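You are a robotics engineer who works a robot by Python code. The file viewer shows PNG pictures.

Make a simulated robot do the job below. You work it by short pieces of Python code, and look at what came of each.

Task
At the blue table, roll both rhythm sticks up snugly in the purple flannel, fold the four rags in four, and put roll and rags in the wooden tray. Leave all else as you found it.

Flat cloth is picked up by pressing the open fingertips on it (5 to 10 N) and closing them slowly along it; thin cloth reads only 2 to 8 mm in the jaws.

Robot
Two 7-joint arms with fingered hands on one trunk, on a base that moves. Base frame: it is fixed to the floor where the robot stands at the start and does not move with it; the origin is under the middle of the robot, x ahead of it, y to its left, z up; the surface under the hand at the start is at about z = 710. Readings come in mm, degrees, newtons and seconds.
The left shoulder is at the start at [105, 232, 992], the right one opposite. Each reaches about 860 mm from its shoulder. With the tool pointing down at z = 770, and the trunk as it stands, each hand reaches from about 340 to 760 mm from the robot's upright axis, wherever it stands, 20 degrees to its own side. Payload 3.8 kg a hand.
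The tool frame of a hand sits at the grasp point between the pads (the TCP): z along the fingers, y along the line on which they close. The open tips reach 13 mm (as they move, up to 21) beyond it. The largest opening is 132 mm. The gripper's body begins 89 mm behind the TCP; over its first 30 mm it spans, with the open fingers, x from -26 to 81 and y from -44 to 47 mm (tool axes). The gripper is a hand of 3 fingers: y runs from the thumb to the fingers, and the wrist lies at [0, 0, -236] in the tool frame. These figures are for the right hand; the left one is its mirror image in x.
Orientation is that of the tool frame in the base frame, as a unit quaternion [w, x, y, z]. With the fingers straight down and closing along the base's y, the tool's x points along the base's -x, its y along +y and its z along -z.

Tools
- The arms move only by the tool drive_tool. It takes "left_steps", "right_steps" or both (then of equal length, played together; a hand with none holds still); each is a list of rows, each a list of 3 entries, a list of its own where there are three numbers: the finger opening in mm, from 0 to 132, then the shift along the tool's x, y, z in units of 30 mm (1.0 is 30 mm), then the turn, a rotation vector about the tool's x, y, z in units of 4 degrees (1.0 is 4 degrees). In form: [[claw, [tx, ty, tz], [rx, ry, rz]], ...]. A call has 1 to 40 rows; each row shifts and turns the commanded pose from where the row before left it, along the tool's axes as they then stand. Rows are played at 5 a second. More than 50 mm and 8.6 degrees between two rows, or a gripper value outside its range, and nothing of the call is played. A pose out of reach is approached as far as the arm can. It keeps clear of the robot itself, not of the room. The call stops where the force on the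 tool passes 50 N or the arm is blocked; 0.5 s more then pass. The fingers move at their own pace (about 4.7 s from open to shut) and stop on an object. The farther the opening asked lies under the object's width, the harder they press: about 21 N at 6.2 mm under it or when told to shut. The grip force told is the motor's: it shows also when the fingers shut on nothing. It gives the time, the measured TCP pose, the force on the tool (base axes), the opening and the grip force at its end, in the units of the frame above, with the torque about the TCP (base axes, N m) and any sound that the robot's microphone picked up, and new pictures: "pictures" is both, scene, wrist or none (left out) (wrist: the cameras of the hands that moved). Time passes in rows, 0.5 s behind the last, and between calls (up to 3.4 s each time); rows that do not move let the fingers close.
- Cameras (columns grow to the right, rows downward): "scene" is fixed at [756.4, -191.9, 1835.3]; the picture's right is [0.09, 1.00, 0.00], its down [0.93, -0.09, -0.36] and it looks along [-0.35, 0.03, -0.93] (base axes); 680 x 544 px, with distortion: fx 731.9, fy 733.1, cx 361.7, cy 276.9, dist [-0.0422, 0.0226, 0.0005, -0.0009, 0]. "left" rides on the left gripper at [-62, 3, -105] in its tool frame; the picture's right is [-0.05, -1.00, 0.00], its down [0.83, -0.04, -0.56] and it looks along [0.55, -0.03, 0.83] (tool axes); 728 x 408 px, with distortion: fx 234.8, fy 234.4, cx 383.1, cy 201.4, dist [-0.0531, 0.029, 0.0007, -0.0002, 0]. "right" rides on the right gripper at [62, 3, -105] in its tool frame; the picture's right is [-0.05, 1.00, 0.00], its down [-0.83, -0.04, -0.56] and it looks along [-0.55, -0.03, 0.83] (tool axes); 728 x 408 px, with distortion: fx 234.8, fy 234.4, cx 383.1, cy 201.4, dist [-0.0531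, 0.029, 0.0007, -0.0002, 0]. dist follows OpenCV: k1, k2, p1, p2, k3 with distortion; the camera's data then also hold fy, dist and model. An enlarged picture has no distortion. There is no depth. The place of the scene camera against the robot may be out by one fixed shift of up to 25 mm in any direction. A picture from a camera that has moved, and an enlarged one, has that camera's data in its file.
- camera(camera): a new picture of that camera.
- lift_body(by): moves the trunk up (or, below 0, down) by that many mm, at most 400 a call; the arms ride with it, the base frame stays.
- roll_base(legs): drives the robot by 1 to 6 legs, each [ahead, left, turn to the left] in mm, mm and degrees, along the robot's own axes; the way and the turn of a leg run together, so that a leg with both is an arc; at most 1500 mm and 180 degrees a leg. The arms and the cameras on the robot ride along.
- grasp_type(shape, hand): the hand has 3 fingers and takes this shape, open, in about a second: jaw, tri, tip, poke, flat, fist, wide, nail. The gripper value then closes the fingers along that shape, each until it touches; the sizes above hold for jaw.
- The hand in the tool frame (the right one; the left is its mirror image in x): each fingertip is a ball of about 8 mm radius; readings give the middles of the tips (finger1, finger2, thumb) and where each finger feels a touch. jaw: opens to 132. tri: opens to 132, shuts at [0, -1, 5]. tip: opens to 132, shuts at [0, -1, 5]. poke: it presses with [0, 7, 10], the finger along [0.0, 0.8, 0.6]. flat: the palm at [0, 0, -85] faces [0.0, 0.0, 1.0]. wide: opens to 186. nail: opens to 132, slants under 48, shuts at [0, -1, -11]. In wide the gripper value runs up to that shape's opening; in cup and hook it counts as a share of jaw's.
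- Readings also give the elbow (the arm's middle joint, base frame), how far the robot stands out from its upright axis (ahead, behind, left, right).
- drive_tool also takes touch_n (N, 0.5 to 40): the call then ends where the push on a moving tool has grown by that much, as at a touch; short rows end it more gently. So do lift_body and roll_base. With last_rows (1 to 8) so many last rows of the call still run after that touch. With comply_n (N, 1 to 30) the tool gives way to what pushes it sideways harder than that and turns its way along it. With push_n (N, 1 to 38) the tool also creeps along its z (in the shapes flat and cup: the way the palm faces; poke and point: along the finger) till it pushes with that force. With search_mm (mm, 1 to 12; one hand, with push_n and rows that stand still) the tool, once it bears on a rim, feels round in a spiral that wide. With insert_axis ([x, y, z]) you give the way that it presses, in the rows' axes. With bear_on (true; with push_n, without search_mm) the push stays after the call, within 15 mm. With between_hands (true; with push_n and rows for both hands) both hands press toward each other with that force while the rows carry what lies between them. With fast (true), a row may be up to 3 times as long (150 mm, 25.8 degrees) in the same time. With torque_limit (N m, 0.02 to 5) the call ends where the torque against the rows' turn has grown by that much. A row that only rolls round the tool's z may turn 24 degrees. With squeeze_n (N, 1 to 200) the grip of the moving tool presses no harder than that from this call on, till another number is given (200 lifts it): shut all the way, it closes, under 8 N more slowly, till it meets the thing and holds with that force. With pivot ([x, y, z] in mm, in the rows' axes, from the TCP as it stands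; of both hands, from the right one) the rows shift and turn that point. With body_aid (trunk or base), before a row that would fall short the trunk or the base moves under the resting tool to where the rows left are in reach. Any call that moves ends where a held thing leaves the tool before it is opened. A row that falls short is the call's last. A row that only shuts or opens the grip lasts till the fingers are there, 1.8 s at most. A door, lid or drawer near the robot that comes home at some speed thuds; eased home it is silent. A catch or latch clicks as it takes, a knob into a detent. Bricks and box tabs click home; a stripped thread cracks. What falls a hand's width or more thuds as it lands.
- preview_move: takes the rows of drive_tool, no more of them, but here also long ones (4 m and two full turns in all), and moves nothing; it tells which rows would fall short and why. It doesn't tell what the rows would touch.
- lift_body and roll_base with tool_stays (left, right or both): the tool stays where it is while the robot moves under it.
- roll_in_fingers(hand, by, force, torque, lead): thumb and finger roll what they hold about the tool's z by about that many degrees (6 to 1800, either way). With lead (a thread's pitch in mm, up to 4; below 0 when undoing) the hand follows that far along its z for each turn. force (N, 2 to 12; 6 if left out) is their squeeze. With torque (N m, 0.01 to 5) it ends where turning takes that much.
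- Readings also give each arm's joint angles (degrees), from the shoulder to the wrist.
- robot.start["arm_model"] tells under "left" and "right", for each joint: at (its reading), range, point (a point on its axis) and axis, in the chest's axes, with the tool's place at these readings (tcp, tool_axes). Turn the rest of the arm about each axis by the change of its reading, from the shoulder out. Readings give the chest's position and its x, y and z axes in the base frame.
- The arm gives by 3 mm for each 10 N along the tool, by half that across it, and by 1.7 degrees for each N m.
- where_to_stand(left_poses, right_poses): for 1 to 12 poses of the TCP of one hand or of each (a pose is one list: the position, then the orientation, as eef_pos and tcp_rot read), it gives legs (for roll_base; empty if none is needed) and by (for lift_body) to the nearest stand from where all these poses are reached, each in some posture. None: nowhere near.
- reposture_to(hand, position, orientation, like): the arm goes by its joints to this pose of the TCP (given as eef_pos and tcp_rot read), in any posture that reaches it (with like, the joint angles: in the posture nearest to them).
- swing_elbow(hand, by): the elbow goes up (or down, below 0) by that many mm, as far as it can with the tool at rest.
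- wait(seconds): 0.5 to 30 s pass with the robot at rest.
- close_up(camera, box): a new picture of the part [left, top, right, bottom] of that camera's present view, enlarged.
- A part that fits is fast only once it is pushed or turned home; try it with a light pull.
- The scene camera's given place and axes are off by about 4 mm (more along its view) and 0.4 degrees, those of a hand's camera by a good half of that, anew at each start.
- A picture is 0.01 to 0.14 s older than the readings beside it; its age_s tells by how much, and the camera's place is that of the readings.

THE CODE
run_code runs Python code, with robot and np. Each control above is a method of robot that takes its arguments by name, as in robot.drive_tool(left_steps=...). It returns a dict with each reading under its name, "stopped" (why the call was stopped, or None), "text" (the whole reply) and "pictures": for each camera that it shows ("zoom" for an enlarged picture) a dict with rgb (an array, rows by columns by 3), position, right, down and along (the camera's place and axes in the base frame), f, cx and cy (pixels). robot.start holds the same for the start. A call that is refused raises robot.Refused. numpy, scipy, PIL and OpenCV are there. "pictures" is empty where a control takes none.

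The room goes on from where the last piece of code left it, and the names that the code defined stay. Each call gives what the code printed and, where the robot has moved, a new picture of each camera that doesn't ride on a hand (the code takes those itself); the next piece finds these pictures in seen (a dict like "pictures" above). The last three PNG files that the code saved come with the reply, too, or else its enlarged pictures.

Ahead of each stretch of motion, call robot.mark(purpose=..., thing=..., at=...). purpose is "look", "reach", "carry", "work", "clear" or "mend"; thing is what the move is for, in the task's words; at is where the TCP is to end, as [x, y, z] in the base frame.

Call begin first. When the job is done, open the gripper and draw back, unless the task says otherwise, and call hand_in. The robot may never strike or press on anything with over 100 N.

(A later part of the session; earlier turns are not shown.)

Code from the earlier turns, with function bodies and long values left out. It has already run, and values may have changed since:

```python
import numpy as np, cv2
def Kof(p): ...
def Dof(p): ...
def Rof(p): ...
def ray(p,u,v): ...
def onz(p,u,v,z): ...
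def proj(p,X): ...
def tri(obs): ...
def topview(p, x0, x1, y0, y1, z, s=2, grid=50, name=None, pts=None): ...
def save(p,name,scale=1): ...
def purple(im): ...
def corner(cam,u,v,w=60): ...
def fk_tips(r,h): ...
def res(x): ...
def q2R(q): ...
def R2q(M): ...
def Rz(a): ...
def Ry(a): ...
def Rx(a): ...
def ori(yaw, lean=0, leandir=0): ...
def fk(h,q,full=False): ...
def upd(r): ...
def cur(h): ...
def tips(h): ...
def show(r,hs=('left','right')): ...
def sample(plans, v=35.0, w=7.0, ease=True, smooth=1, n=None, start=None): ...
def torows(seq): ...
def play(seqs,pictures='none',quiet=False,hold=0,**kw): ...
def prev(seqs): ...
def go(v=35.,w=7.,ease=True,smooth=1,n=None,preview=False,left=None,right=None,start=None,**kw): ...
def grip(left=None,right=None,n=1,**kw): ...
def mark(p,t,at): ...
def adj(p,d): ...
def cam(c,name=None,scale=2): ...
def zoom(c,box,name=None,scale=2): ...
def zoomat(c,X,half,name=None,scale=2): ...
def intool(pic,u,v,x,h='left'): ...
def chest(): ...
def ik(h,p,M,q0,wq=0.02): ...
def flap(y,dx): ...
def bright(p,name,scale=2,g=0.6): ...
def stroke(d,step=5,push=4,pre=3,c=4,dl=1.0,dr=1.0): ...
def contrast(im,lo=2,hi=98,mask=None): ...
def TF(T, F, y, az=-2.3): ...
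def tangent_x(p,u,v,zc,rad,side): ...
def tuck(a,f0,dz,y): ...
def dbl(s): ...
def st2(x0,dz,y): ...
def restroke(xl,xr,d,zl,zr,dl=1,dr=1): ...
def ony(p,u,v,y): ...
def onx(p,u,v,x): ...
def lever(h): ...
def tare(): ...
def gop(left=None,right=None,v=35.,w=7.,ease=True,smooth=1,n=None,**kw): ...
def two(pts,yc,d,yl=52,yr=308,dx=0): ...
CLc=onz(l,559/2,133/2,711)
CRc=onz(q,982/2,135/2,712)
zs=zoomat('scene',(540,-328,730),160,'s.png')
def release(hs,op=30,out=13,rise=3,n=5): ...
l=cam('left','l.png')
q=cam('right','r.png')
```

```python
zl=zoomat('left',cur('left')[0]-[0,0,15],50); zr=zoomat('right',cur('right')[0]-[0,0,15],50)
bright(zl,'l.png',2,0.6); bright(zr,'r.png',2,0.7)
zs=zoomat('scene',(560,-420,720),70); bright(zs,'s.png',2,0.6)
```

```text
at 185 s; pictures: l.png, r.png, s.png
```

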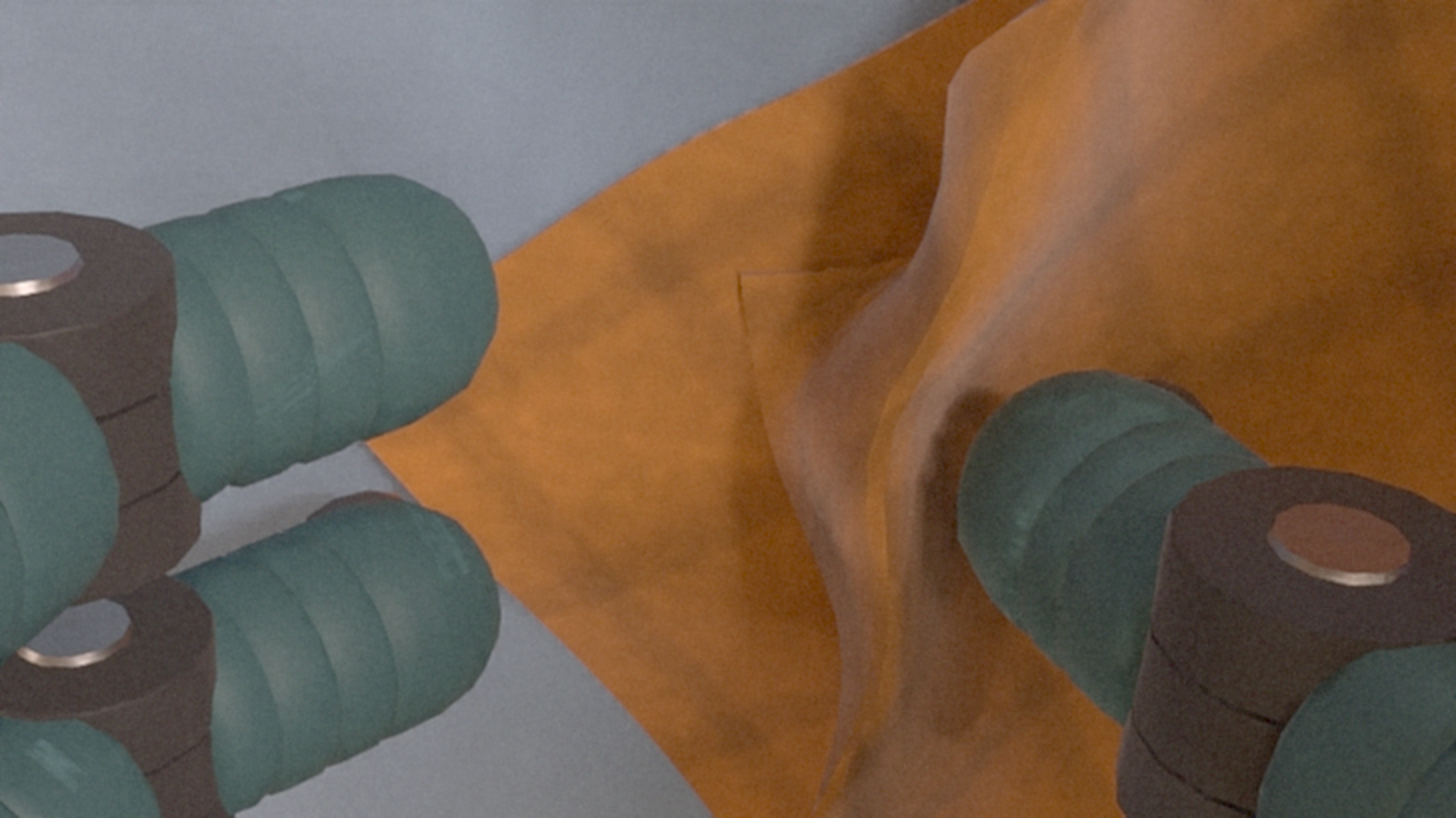

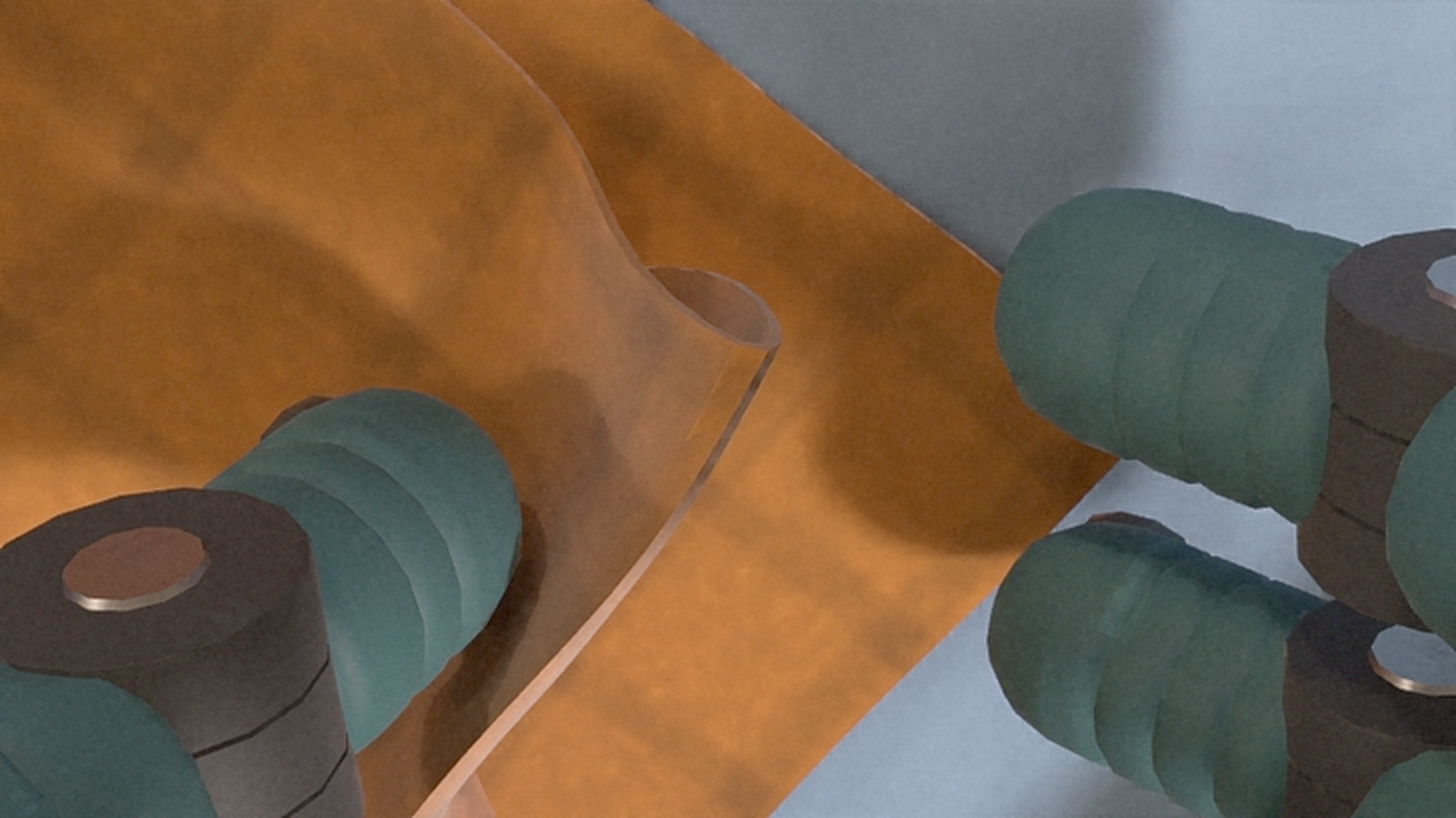

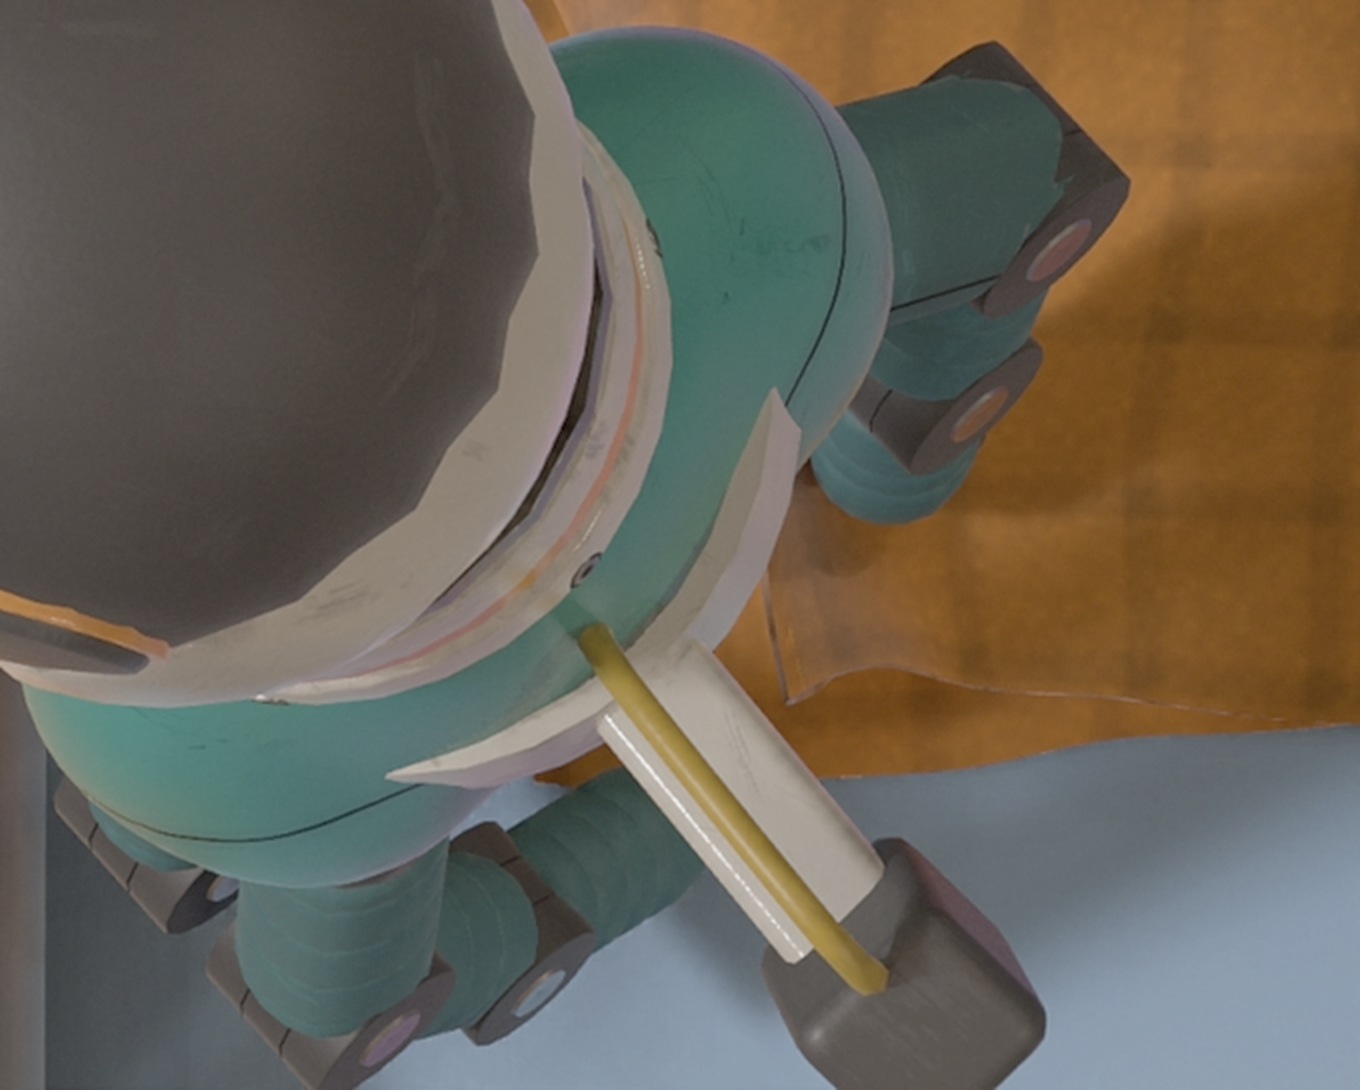

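```python
X,e=tri([(zr,778/2,342/2),(zs,788/2,703/2)]); print(X,e)
p,M=cur('right')
for uv in [(778,342),(690,505),(600,620),(430,815)]:
    for zz in (722,728):
        X=onz(zr,uv[0]/2,uv[1]/2,zz); print(uv,zz,X.round(0),(M.T@(X-p)).round(0))
print('lower corner edges',onz(zr,1000/2,272/2,712).round(0),onz(zr,650/2,0/2,712).round(0),onz(zr,1118/2,460/2,712).round(0),onz(zr,770/2,815/2,712).round(0))
zl2=zoomat('left',(565,-415,720),60); bright(zl2,'l.png',2,0.6)
```

```text
[ 580.72256744 -414.28579506  728.21825343] [6.6, 6.6]
(778, 342) 722 [ 581. -422.  722.] [ 7.  3. 11.]
(778, 342) 728 [ 583. -421.  728.] [10.  3.  5.]
(690, 505) 722 [ 567. -425.  722.] [-5. -3. 11.]
(690, 505) 728 [ 570. -423.  728.] [-1. -3.  5.]
(600, 620) 722 [ 556. -425.  722.] [-14. -10.  11.]
(600, 620) 728 [ 559. -423.  728.] [-10.  -9.   5.]
(430, 815) 722 [ 533. -424.  722.] [-31. -25.  11.]
(430, 815) 728 [ 538. -422.  728.] [-26. -23.   5.]
lower corner edges [ 590. -435.  712.] [ 592. -404.  712.] [ 584. -451.  712.] [ 542. -450.  712.]
at 185 s; pictures: l.png
```

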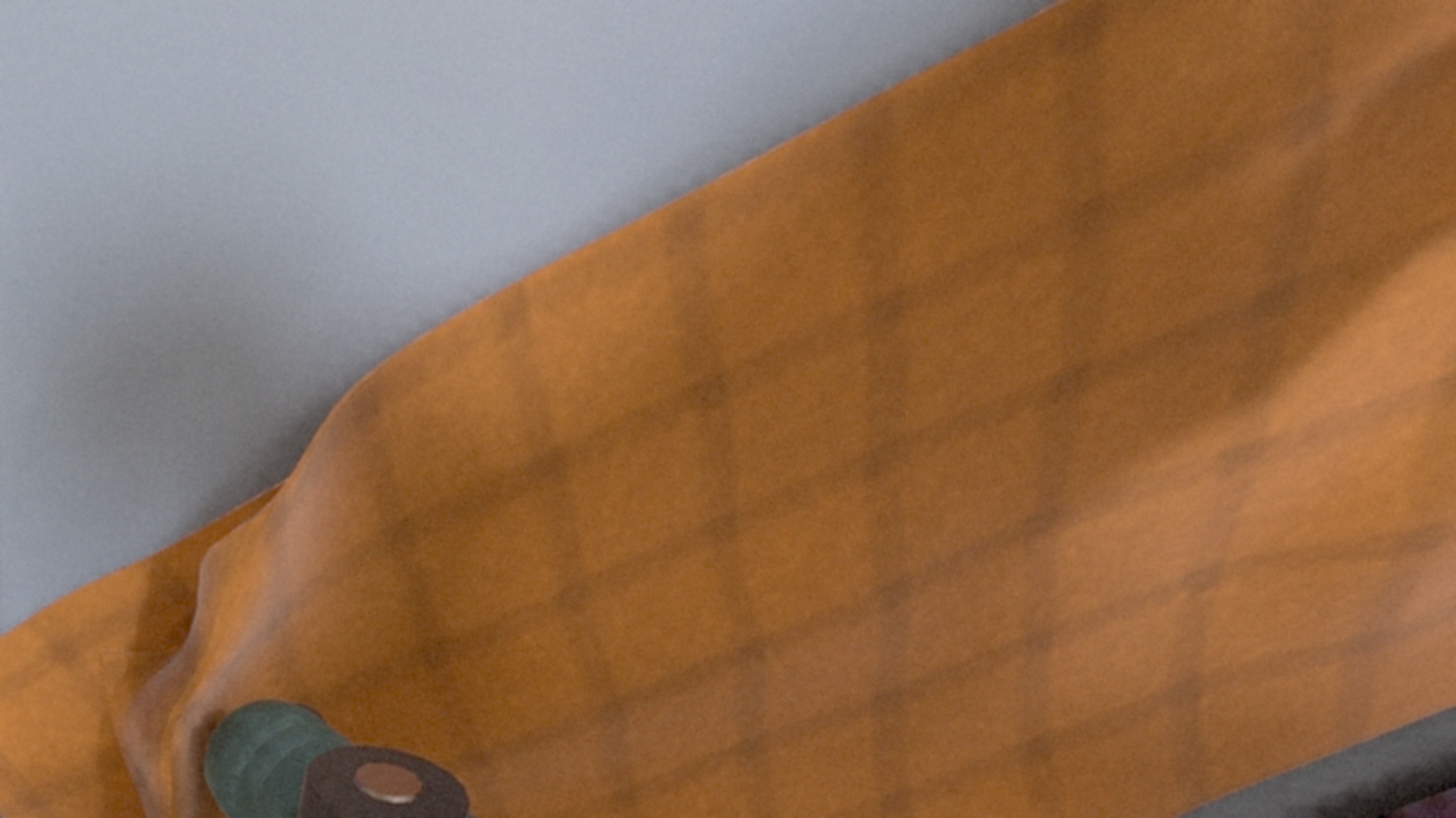

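```python
mark('mend','orange rag',[562,-420,728])
r=gop(right=[((562,-420,728),ori(280),29,6)],left=[((570,-215,775),ori(72),36,14)],w=6)
r=grip(right=0,n=1,squeeze_n=7)
def at_nail(N,M,off=(0,-3,15)): return np.array(N,float)-M@np.array(off,float)
M1=ori(277,30,277); 
r=gop(right=[((562,-420,742),ori(280),0,7),(at_nail((562,-416,727),M1),M1,0,8)],left=[((565,-190,785),ori(80),36,14),((545,-150,790),ori(90),36,14)],w=6,squeeze_n=7)
q=cam('right','r.png'); zr=zoomat('right',cur('right')[0]-[0,0,10],60); bright(zr,'r2.png',2,0.7); zl=zoomat('left',(562,-420,730),70); bright(zl,'l.png',2,0.6)
```

```text
t 186.5 stopped: None
  left [ 569.9 -213.7  776.4] yaw 72.1 z [ 0.  0. -1.] F [0.0, -0.4, -0.1] gap 35.3 gf 0.1 q [128, 46, -83, 109, -82, 84, -18]
  right [ 563.2 -420.4  728.2] yaw -80.2 z [ 0.01  0.   -1.  ] F [0.0, -0.4, 0.2] gap 28.1 gf 0.0 q [113, 79, -81, 126, -90, 79, -26]
  | left joints allow a turn about the tool's z of: [150.0, -190.0]
  | right joints allow a turn about the tool's z of: [190.0, -140.0]
  err left [-0.1  1.3  1.4] 0.3
t 188.3 stopped: None
  right [ 563.6 -420.4  729.1] yaw -80.0 z [ 0.01  0.   -1.  ] F [0.3, 0.2, 1.6] gap 0.0 gf 6.7 q [113, 79, -81, 126, -90, 79, -27]
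  | left_mean force: [-0.05, -0.41, -0.2]
  | right_mean force: [0.22, -0.29, 0.74]
  | right joints allow a turn about the tool's z of: [190.0, -140.0]
t 190.4 stopped: None
  left [ 545.1 -150.3  789.9] yaw 89.7 z [-0.   -0.01 -1.  ] F [0.0, -0.2, -0.1] gap 35.3 gf 0.1 q [128, 59, -81, 121, -80, 83, -1]
  right [ 560.9 -411.3  741.4] yaw -82.9 z [ 0.06 -0.5  -0.87] F [-0.4, 0.0, 0.1] gap 0.0 gf 7.0 q [125, 56, -92, 120, -92, 104, -6]
  | left joints allow a turn about the tool's z of: [170.0, -170.0]
  | right joints allow a turn about the tool's z of: [170.0, -160.0]
at 190 s; pictures: scene, r.png, r2.png, l.png
```

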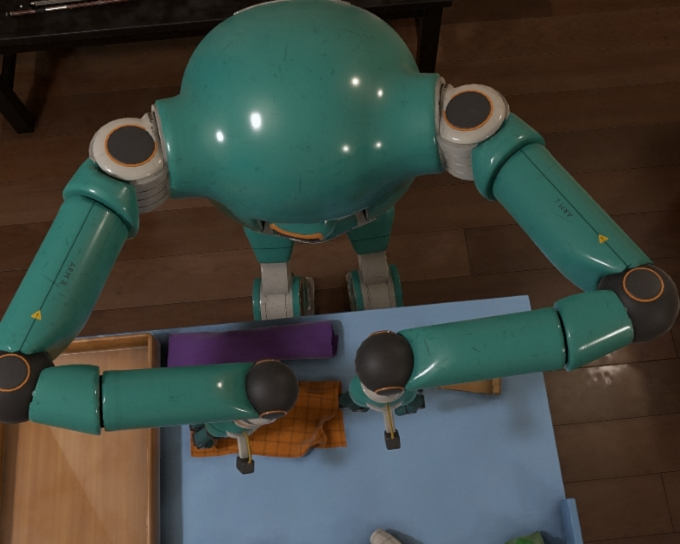

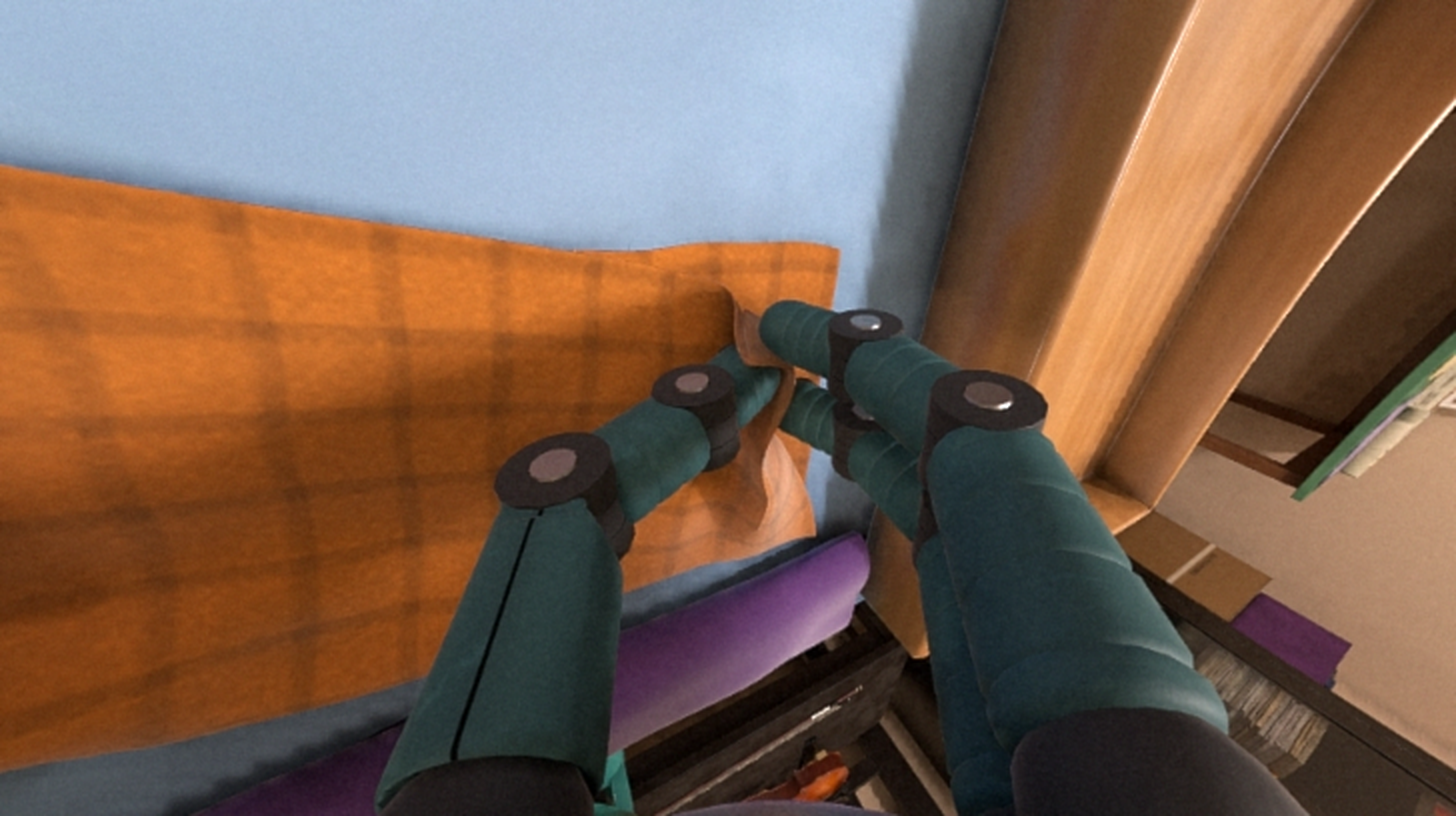

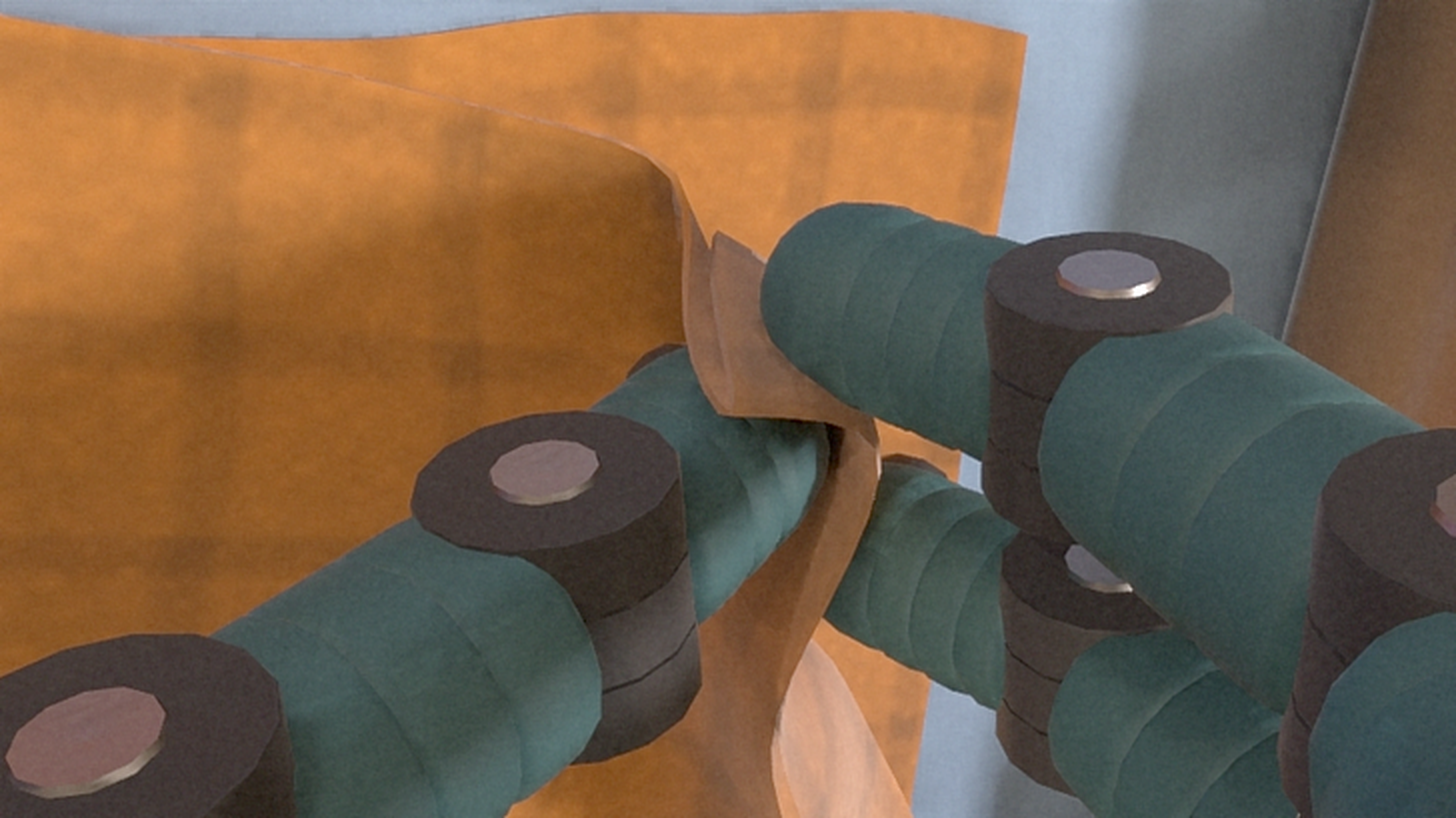

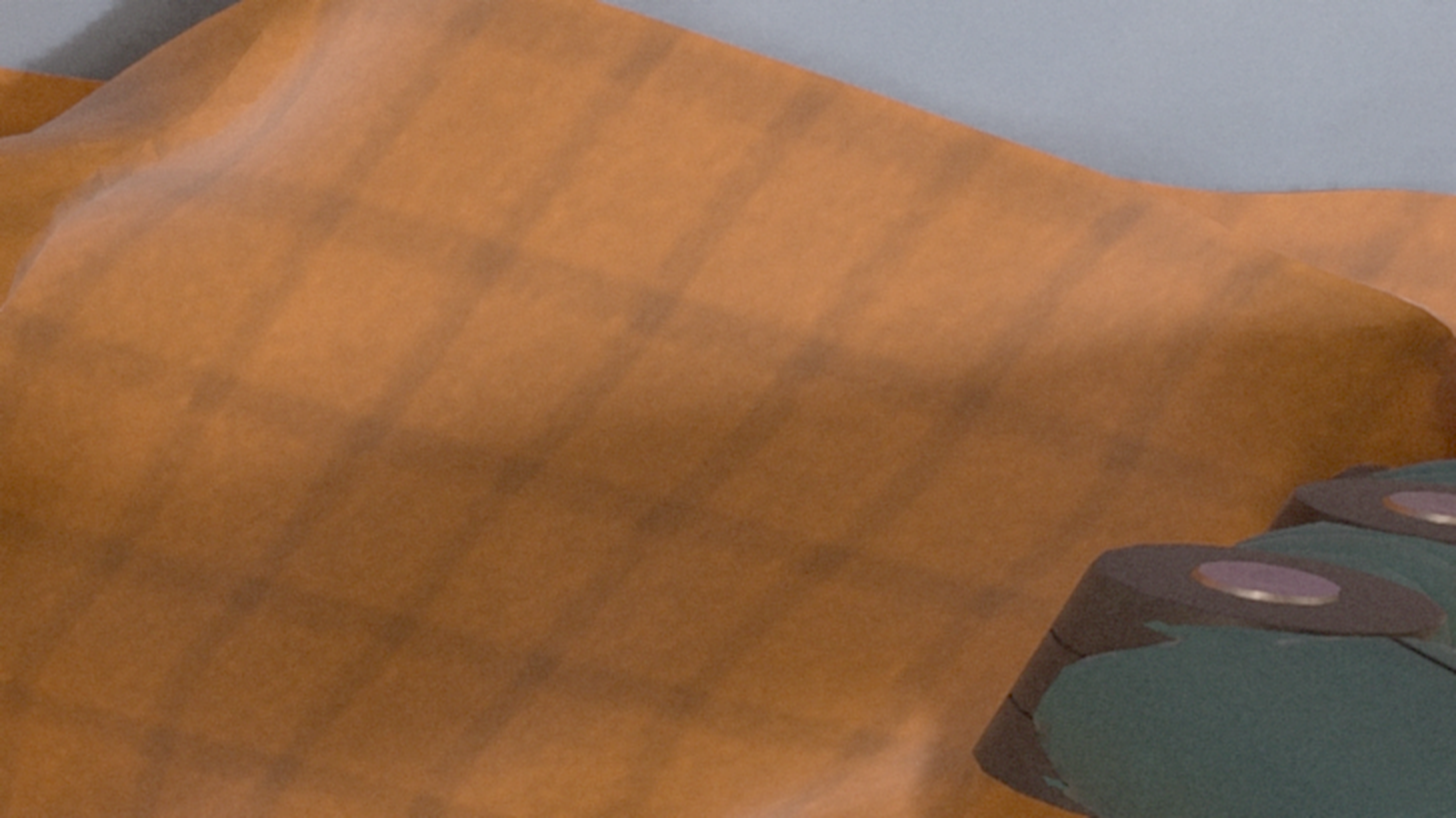

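```python
def release(hs,op=30,out=13,rise=0,n=5):
    s={}
    for h in hs:
        p,M=cur(h); y=M[:,1].copy()
        s[h]=[(p+y*out*k/n+np.array([0,0,rise*k/n]),M,op) for k in range(n+1)]
    return play(s)
r=release(['right'],op=26,out=13,n=5)
q=cam('right','r.png'); zr=zoomat('right',cur('right')[0]-[0,0,10],60); bright(zr,'r2.png',2,0.7)
```

```text
t 191.6 stopped: None
  right [ 562.  -421.9  747.6] yaw -82.8 z [ 0.06 -0.49 -0.87] F [-0.4, 0.0, -0.1] gap 26.2 gf 0.2 q [127, 57, -96, 121, -92, 100, -7]
  | right joints allow a turn about the tool's z of: [180.0, -160.0]
at 192 s; pictures: scene, r.png, r2.png
```

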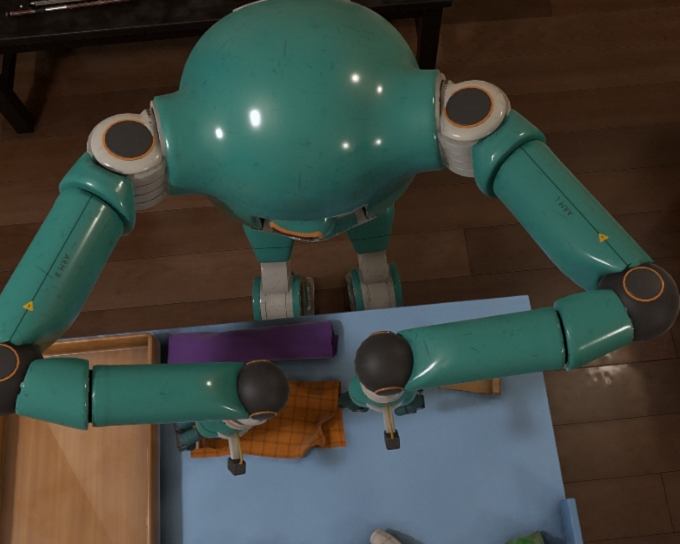

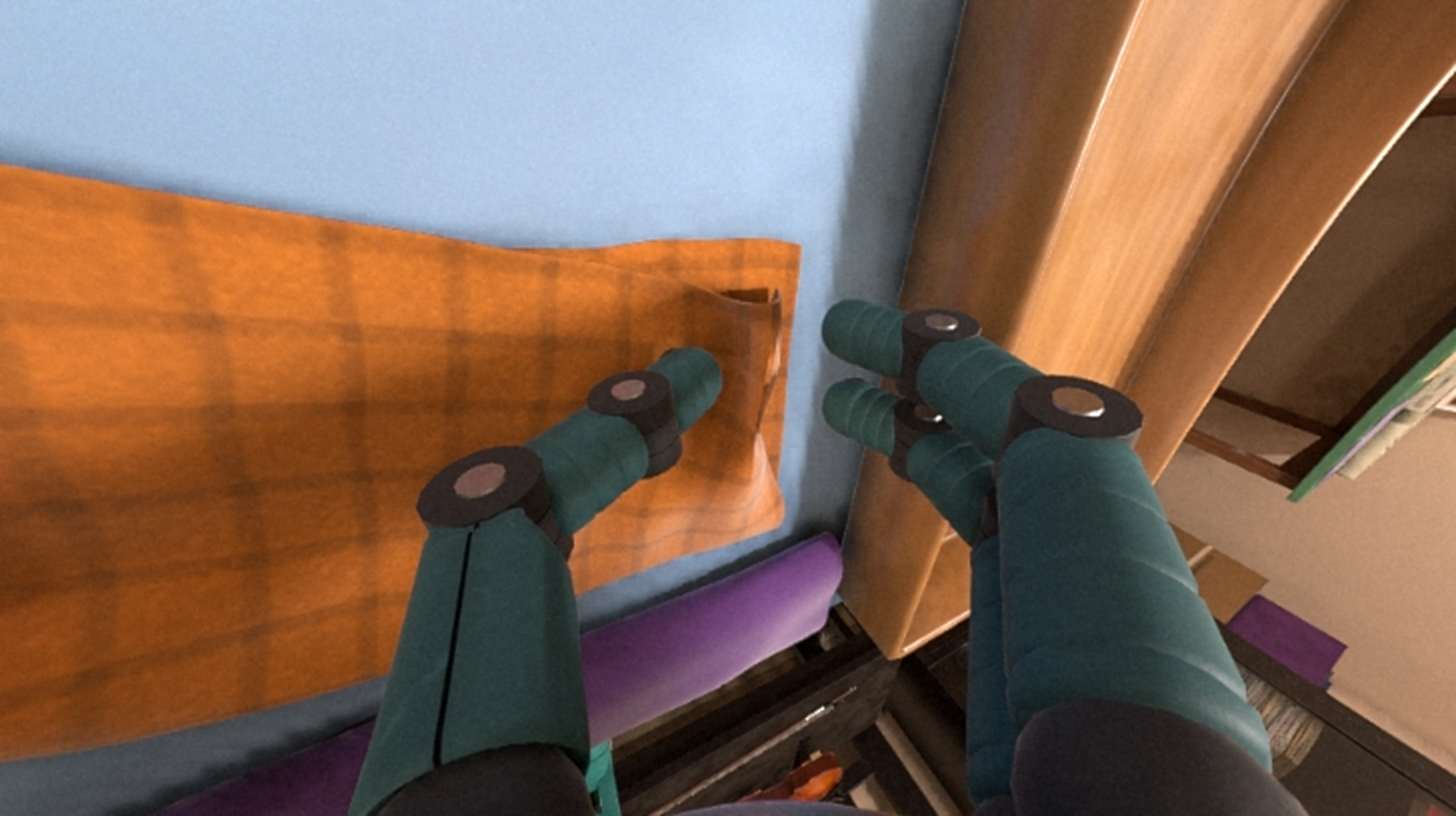

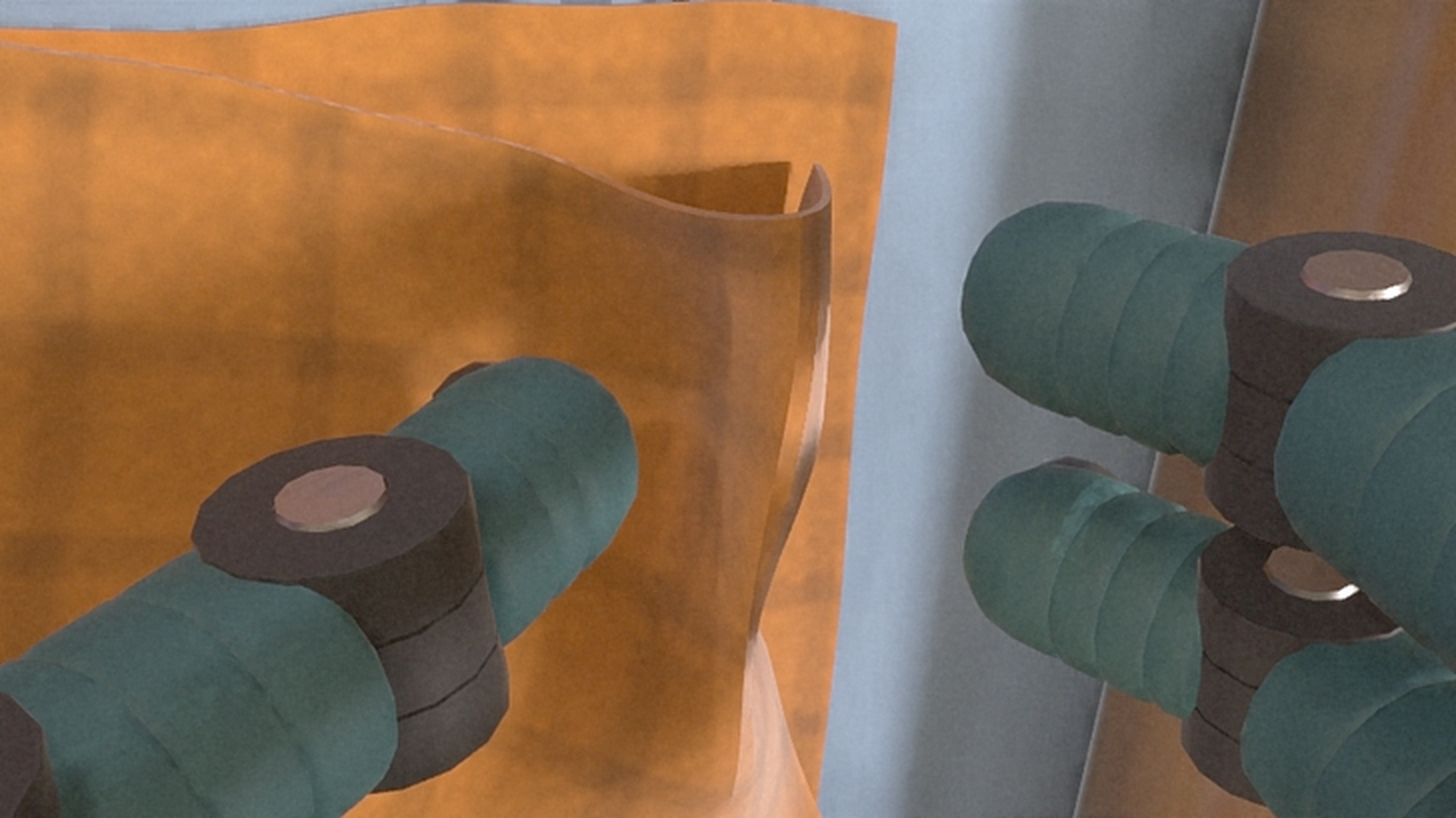

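```python
p,M=cur('right'); th=tips('right')[2]; print('thumb tip',th)
for uv,zz in [((815,167),713),((830,205),724),((820,450),724),((760,630),722)]: print(onz(zr,uv[0]/2,uv[1]/2,zz).round(1))
zs=zoomat('scene',(560,-420,720),60); bright(zs,'s.png',2,0.6)
zs2=zoomat('scene',(560,-230,720),60); bright(zs2,'s2.png',2,0.6)
```

```text
thumb tip [ 560.65825174 -404.33446405  733.25037776]
[ 573.9 -444.   713. ]
[ 574.1 -439.   724. ]
[ 548.7 -440.   724. ]
[ 527.2 -435.4  722. ]
at 192 s; pictures: s.png, s2.png
```

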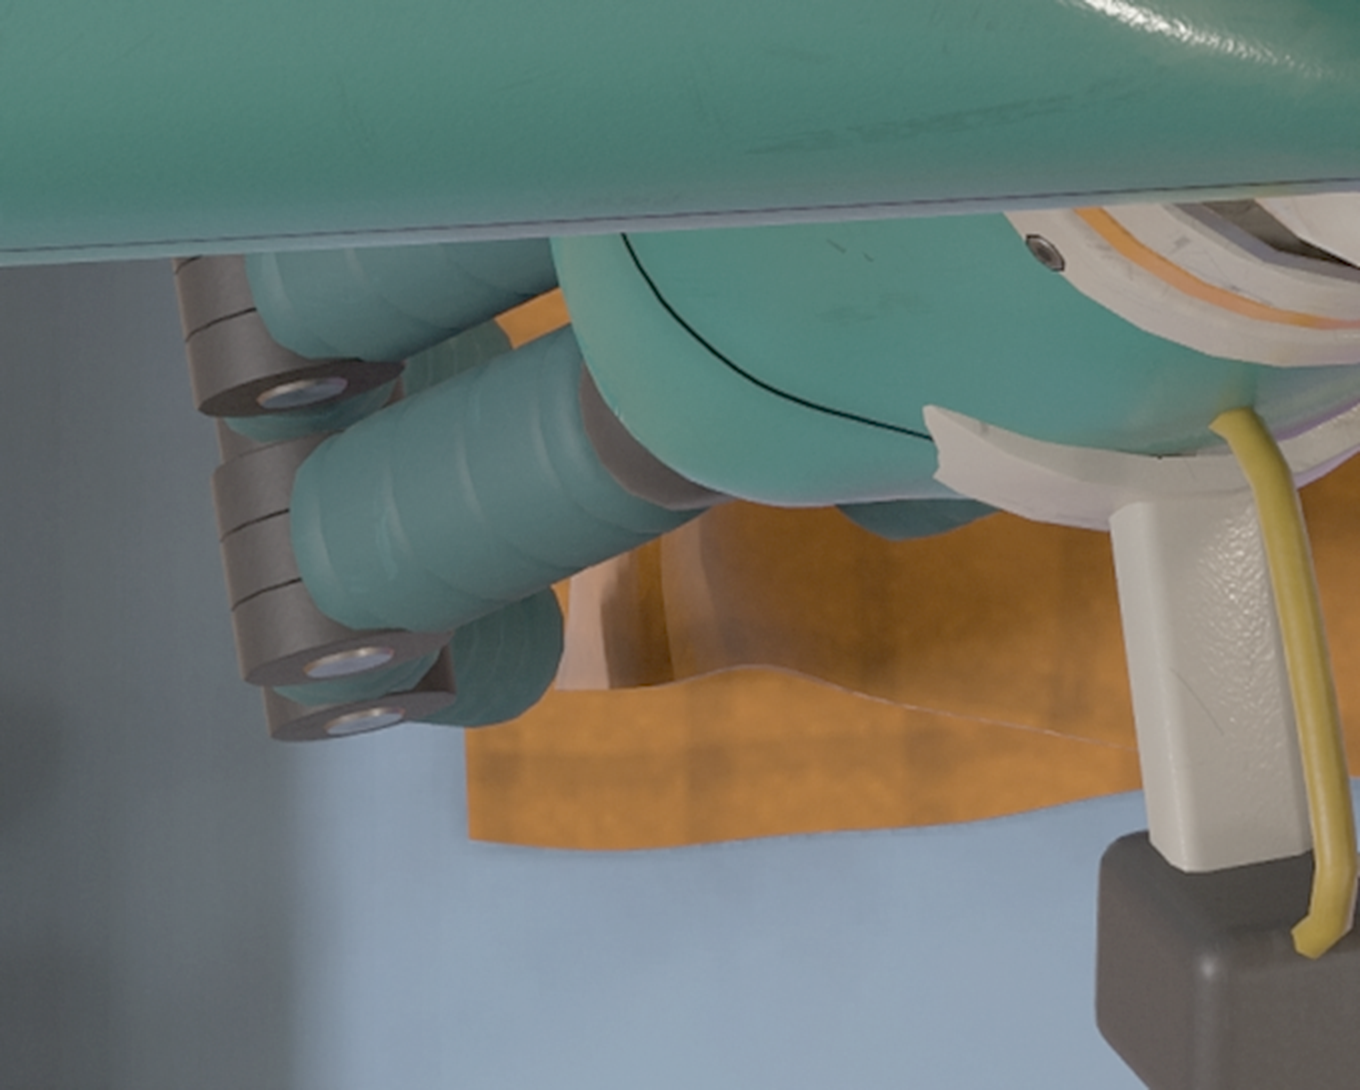

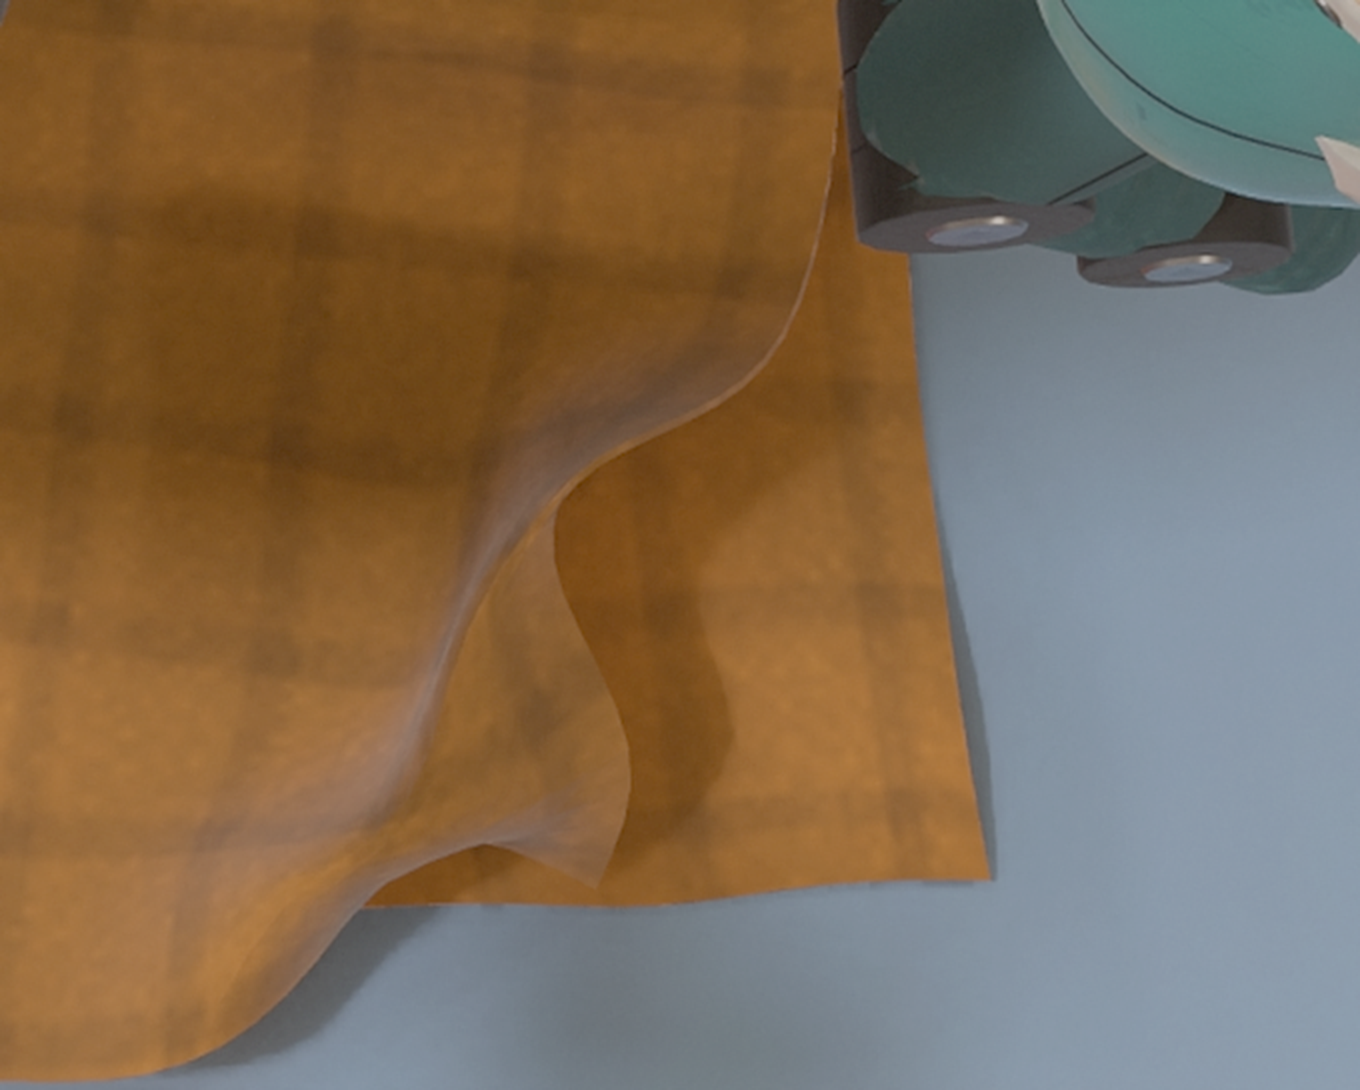

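```python
p,M=cur('right')
mark('mend','orange rag',p+[14,-28,-9])
r=gop(right=[(p+[2,-4,-9],M,26,5),(p+[13,-27,-9.5],M,26,6),(p+[16,-28,15],M,26,12)])
mark('mend','orange rag',[570,-243,745])
r=gop(right=[((610,-440,810),ori(270),33,20),((625,-440,830),ori(265),33,20)],left=[((555,-185,775),ori(80),36,20),((570,-238,752),ori(70),36,16)])
l=cam('left','l.png'); zs=zoomat('scene',(540,-328,715),150); bright(zs,'s.png',2,0.7); zl=zoomat('left',(570,-240,720),55); bright(zl,'l2.png',2,0.6)
```

```text
t 194.0 stopped: None
  right [ 577.8 -450.2  762.4] yaw -82.9 z [ 0.06 -0.5  -0.87] F [-0.3, 0.0, 0.0] gap 26.2 gf 0.0 q [128, 63, -96, 120, -92, 101, -13]
  | right joints allow a turn about the tool's z of: [180.0, -160.0]
t 196.4 stopped: None
  left [ 571.1 -238.   751.5] yaw 70.5 z [-0.    0.01 -1.  ] F [0.0, -0.4, -0.2] gap 35.3 gf 0.0 q [126, 41, -83, 105, -85, 83, -18]
  right [ 625.8 -439.4  830.3] yaw -95.0 z [ 0. -0. -1.] F [-0.2, -0.4, -0.1] gap 32.5 gf 0.1 q [128, 79, -82, 110, -76, 88, -26]
  | left joints allow a turn about the tool's z of: [150.0, -190.0]
  | right joints allow a turn about the tool's z of: [200.0, -140.0]
at 196 s; pictures: scene, l.png, s.png, l2.png
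```

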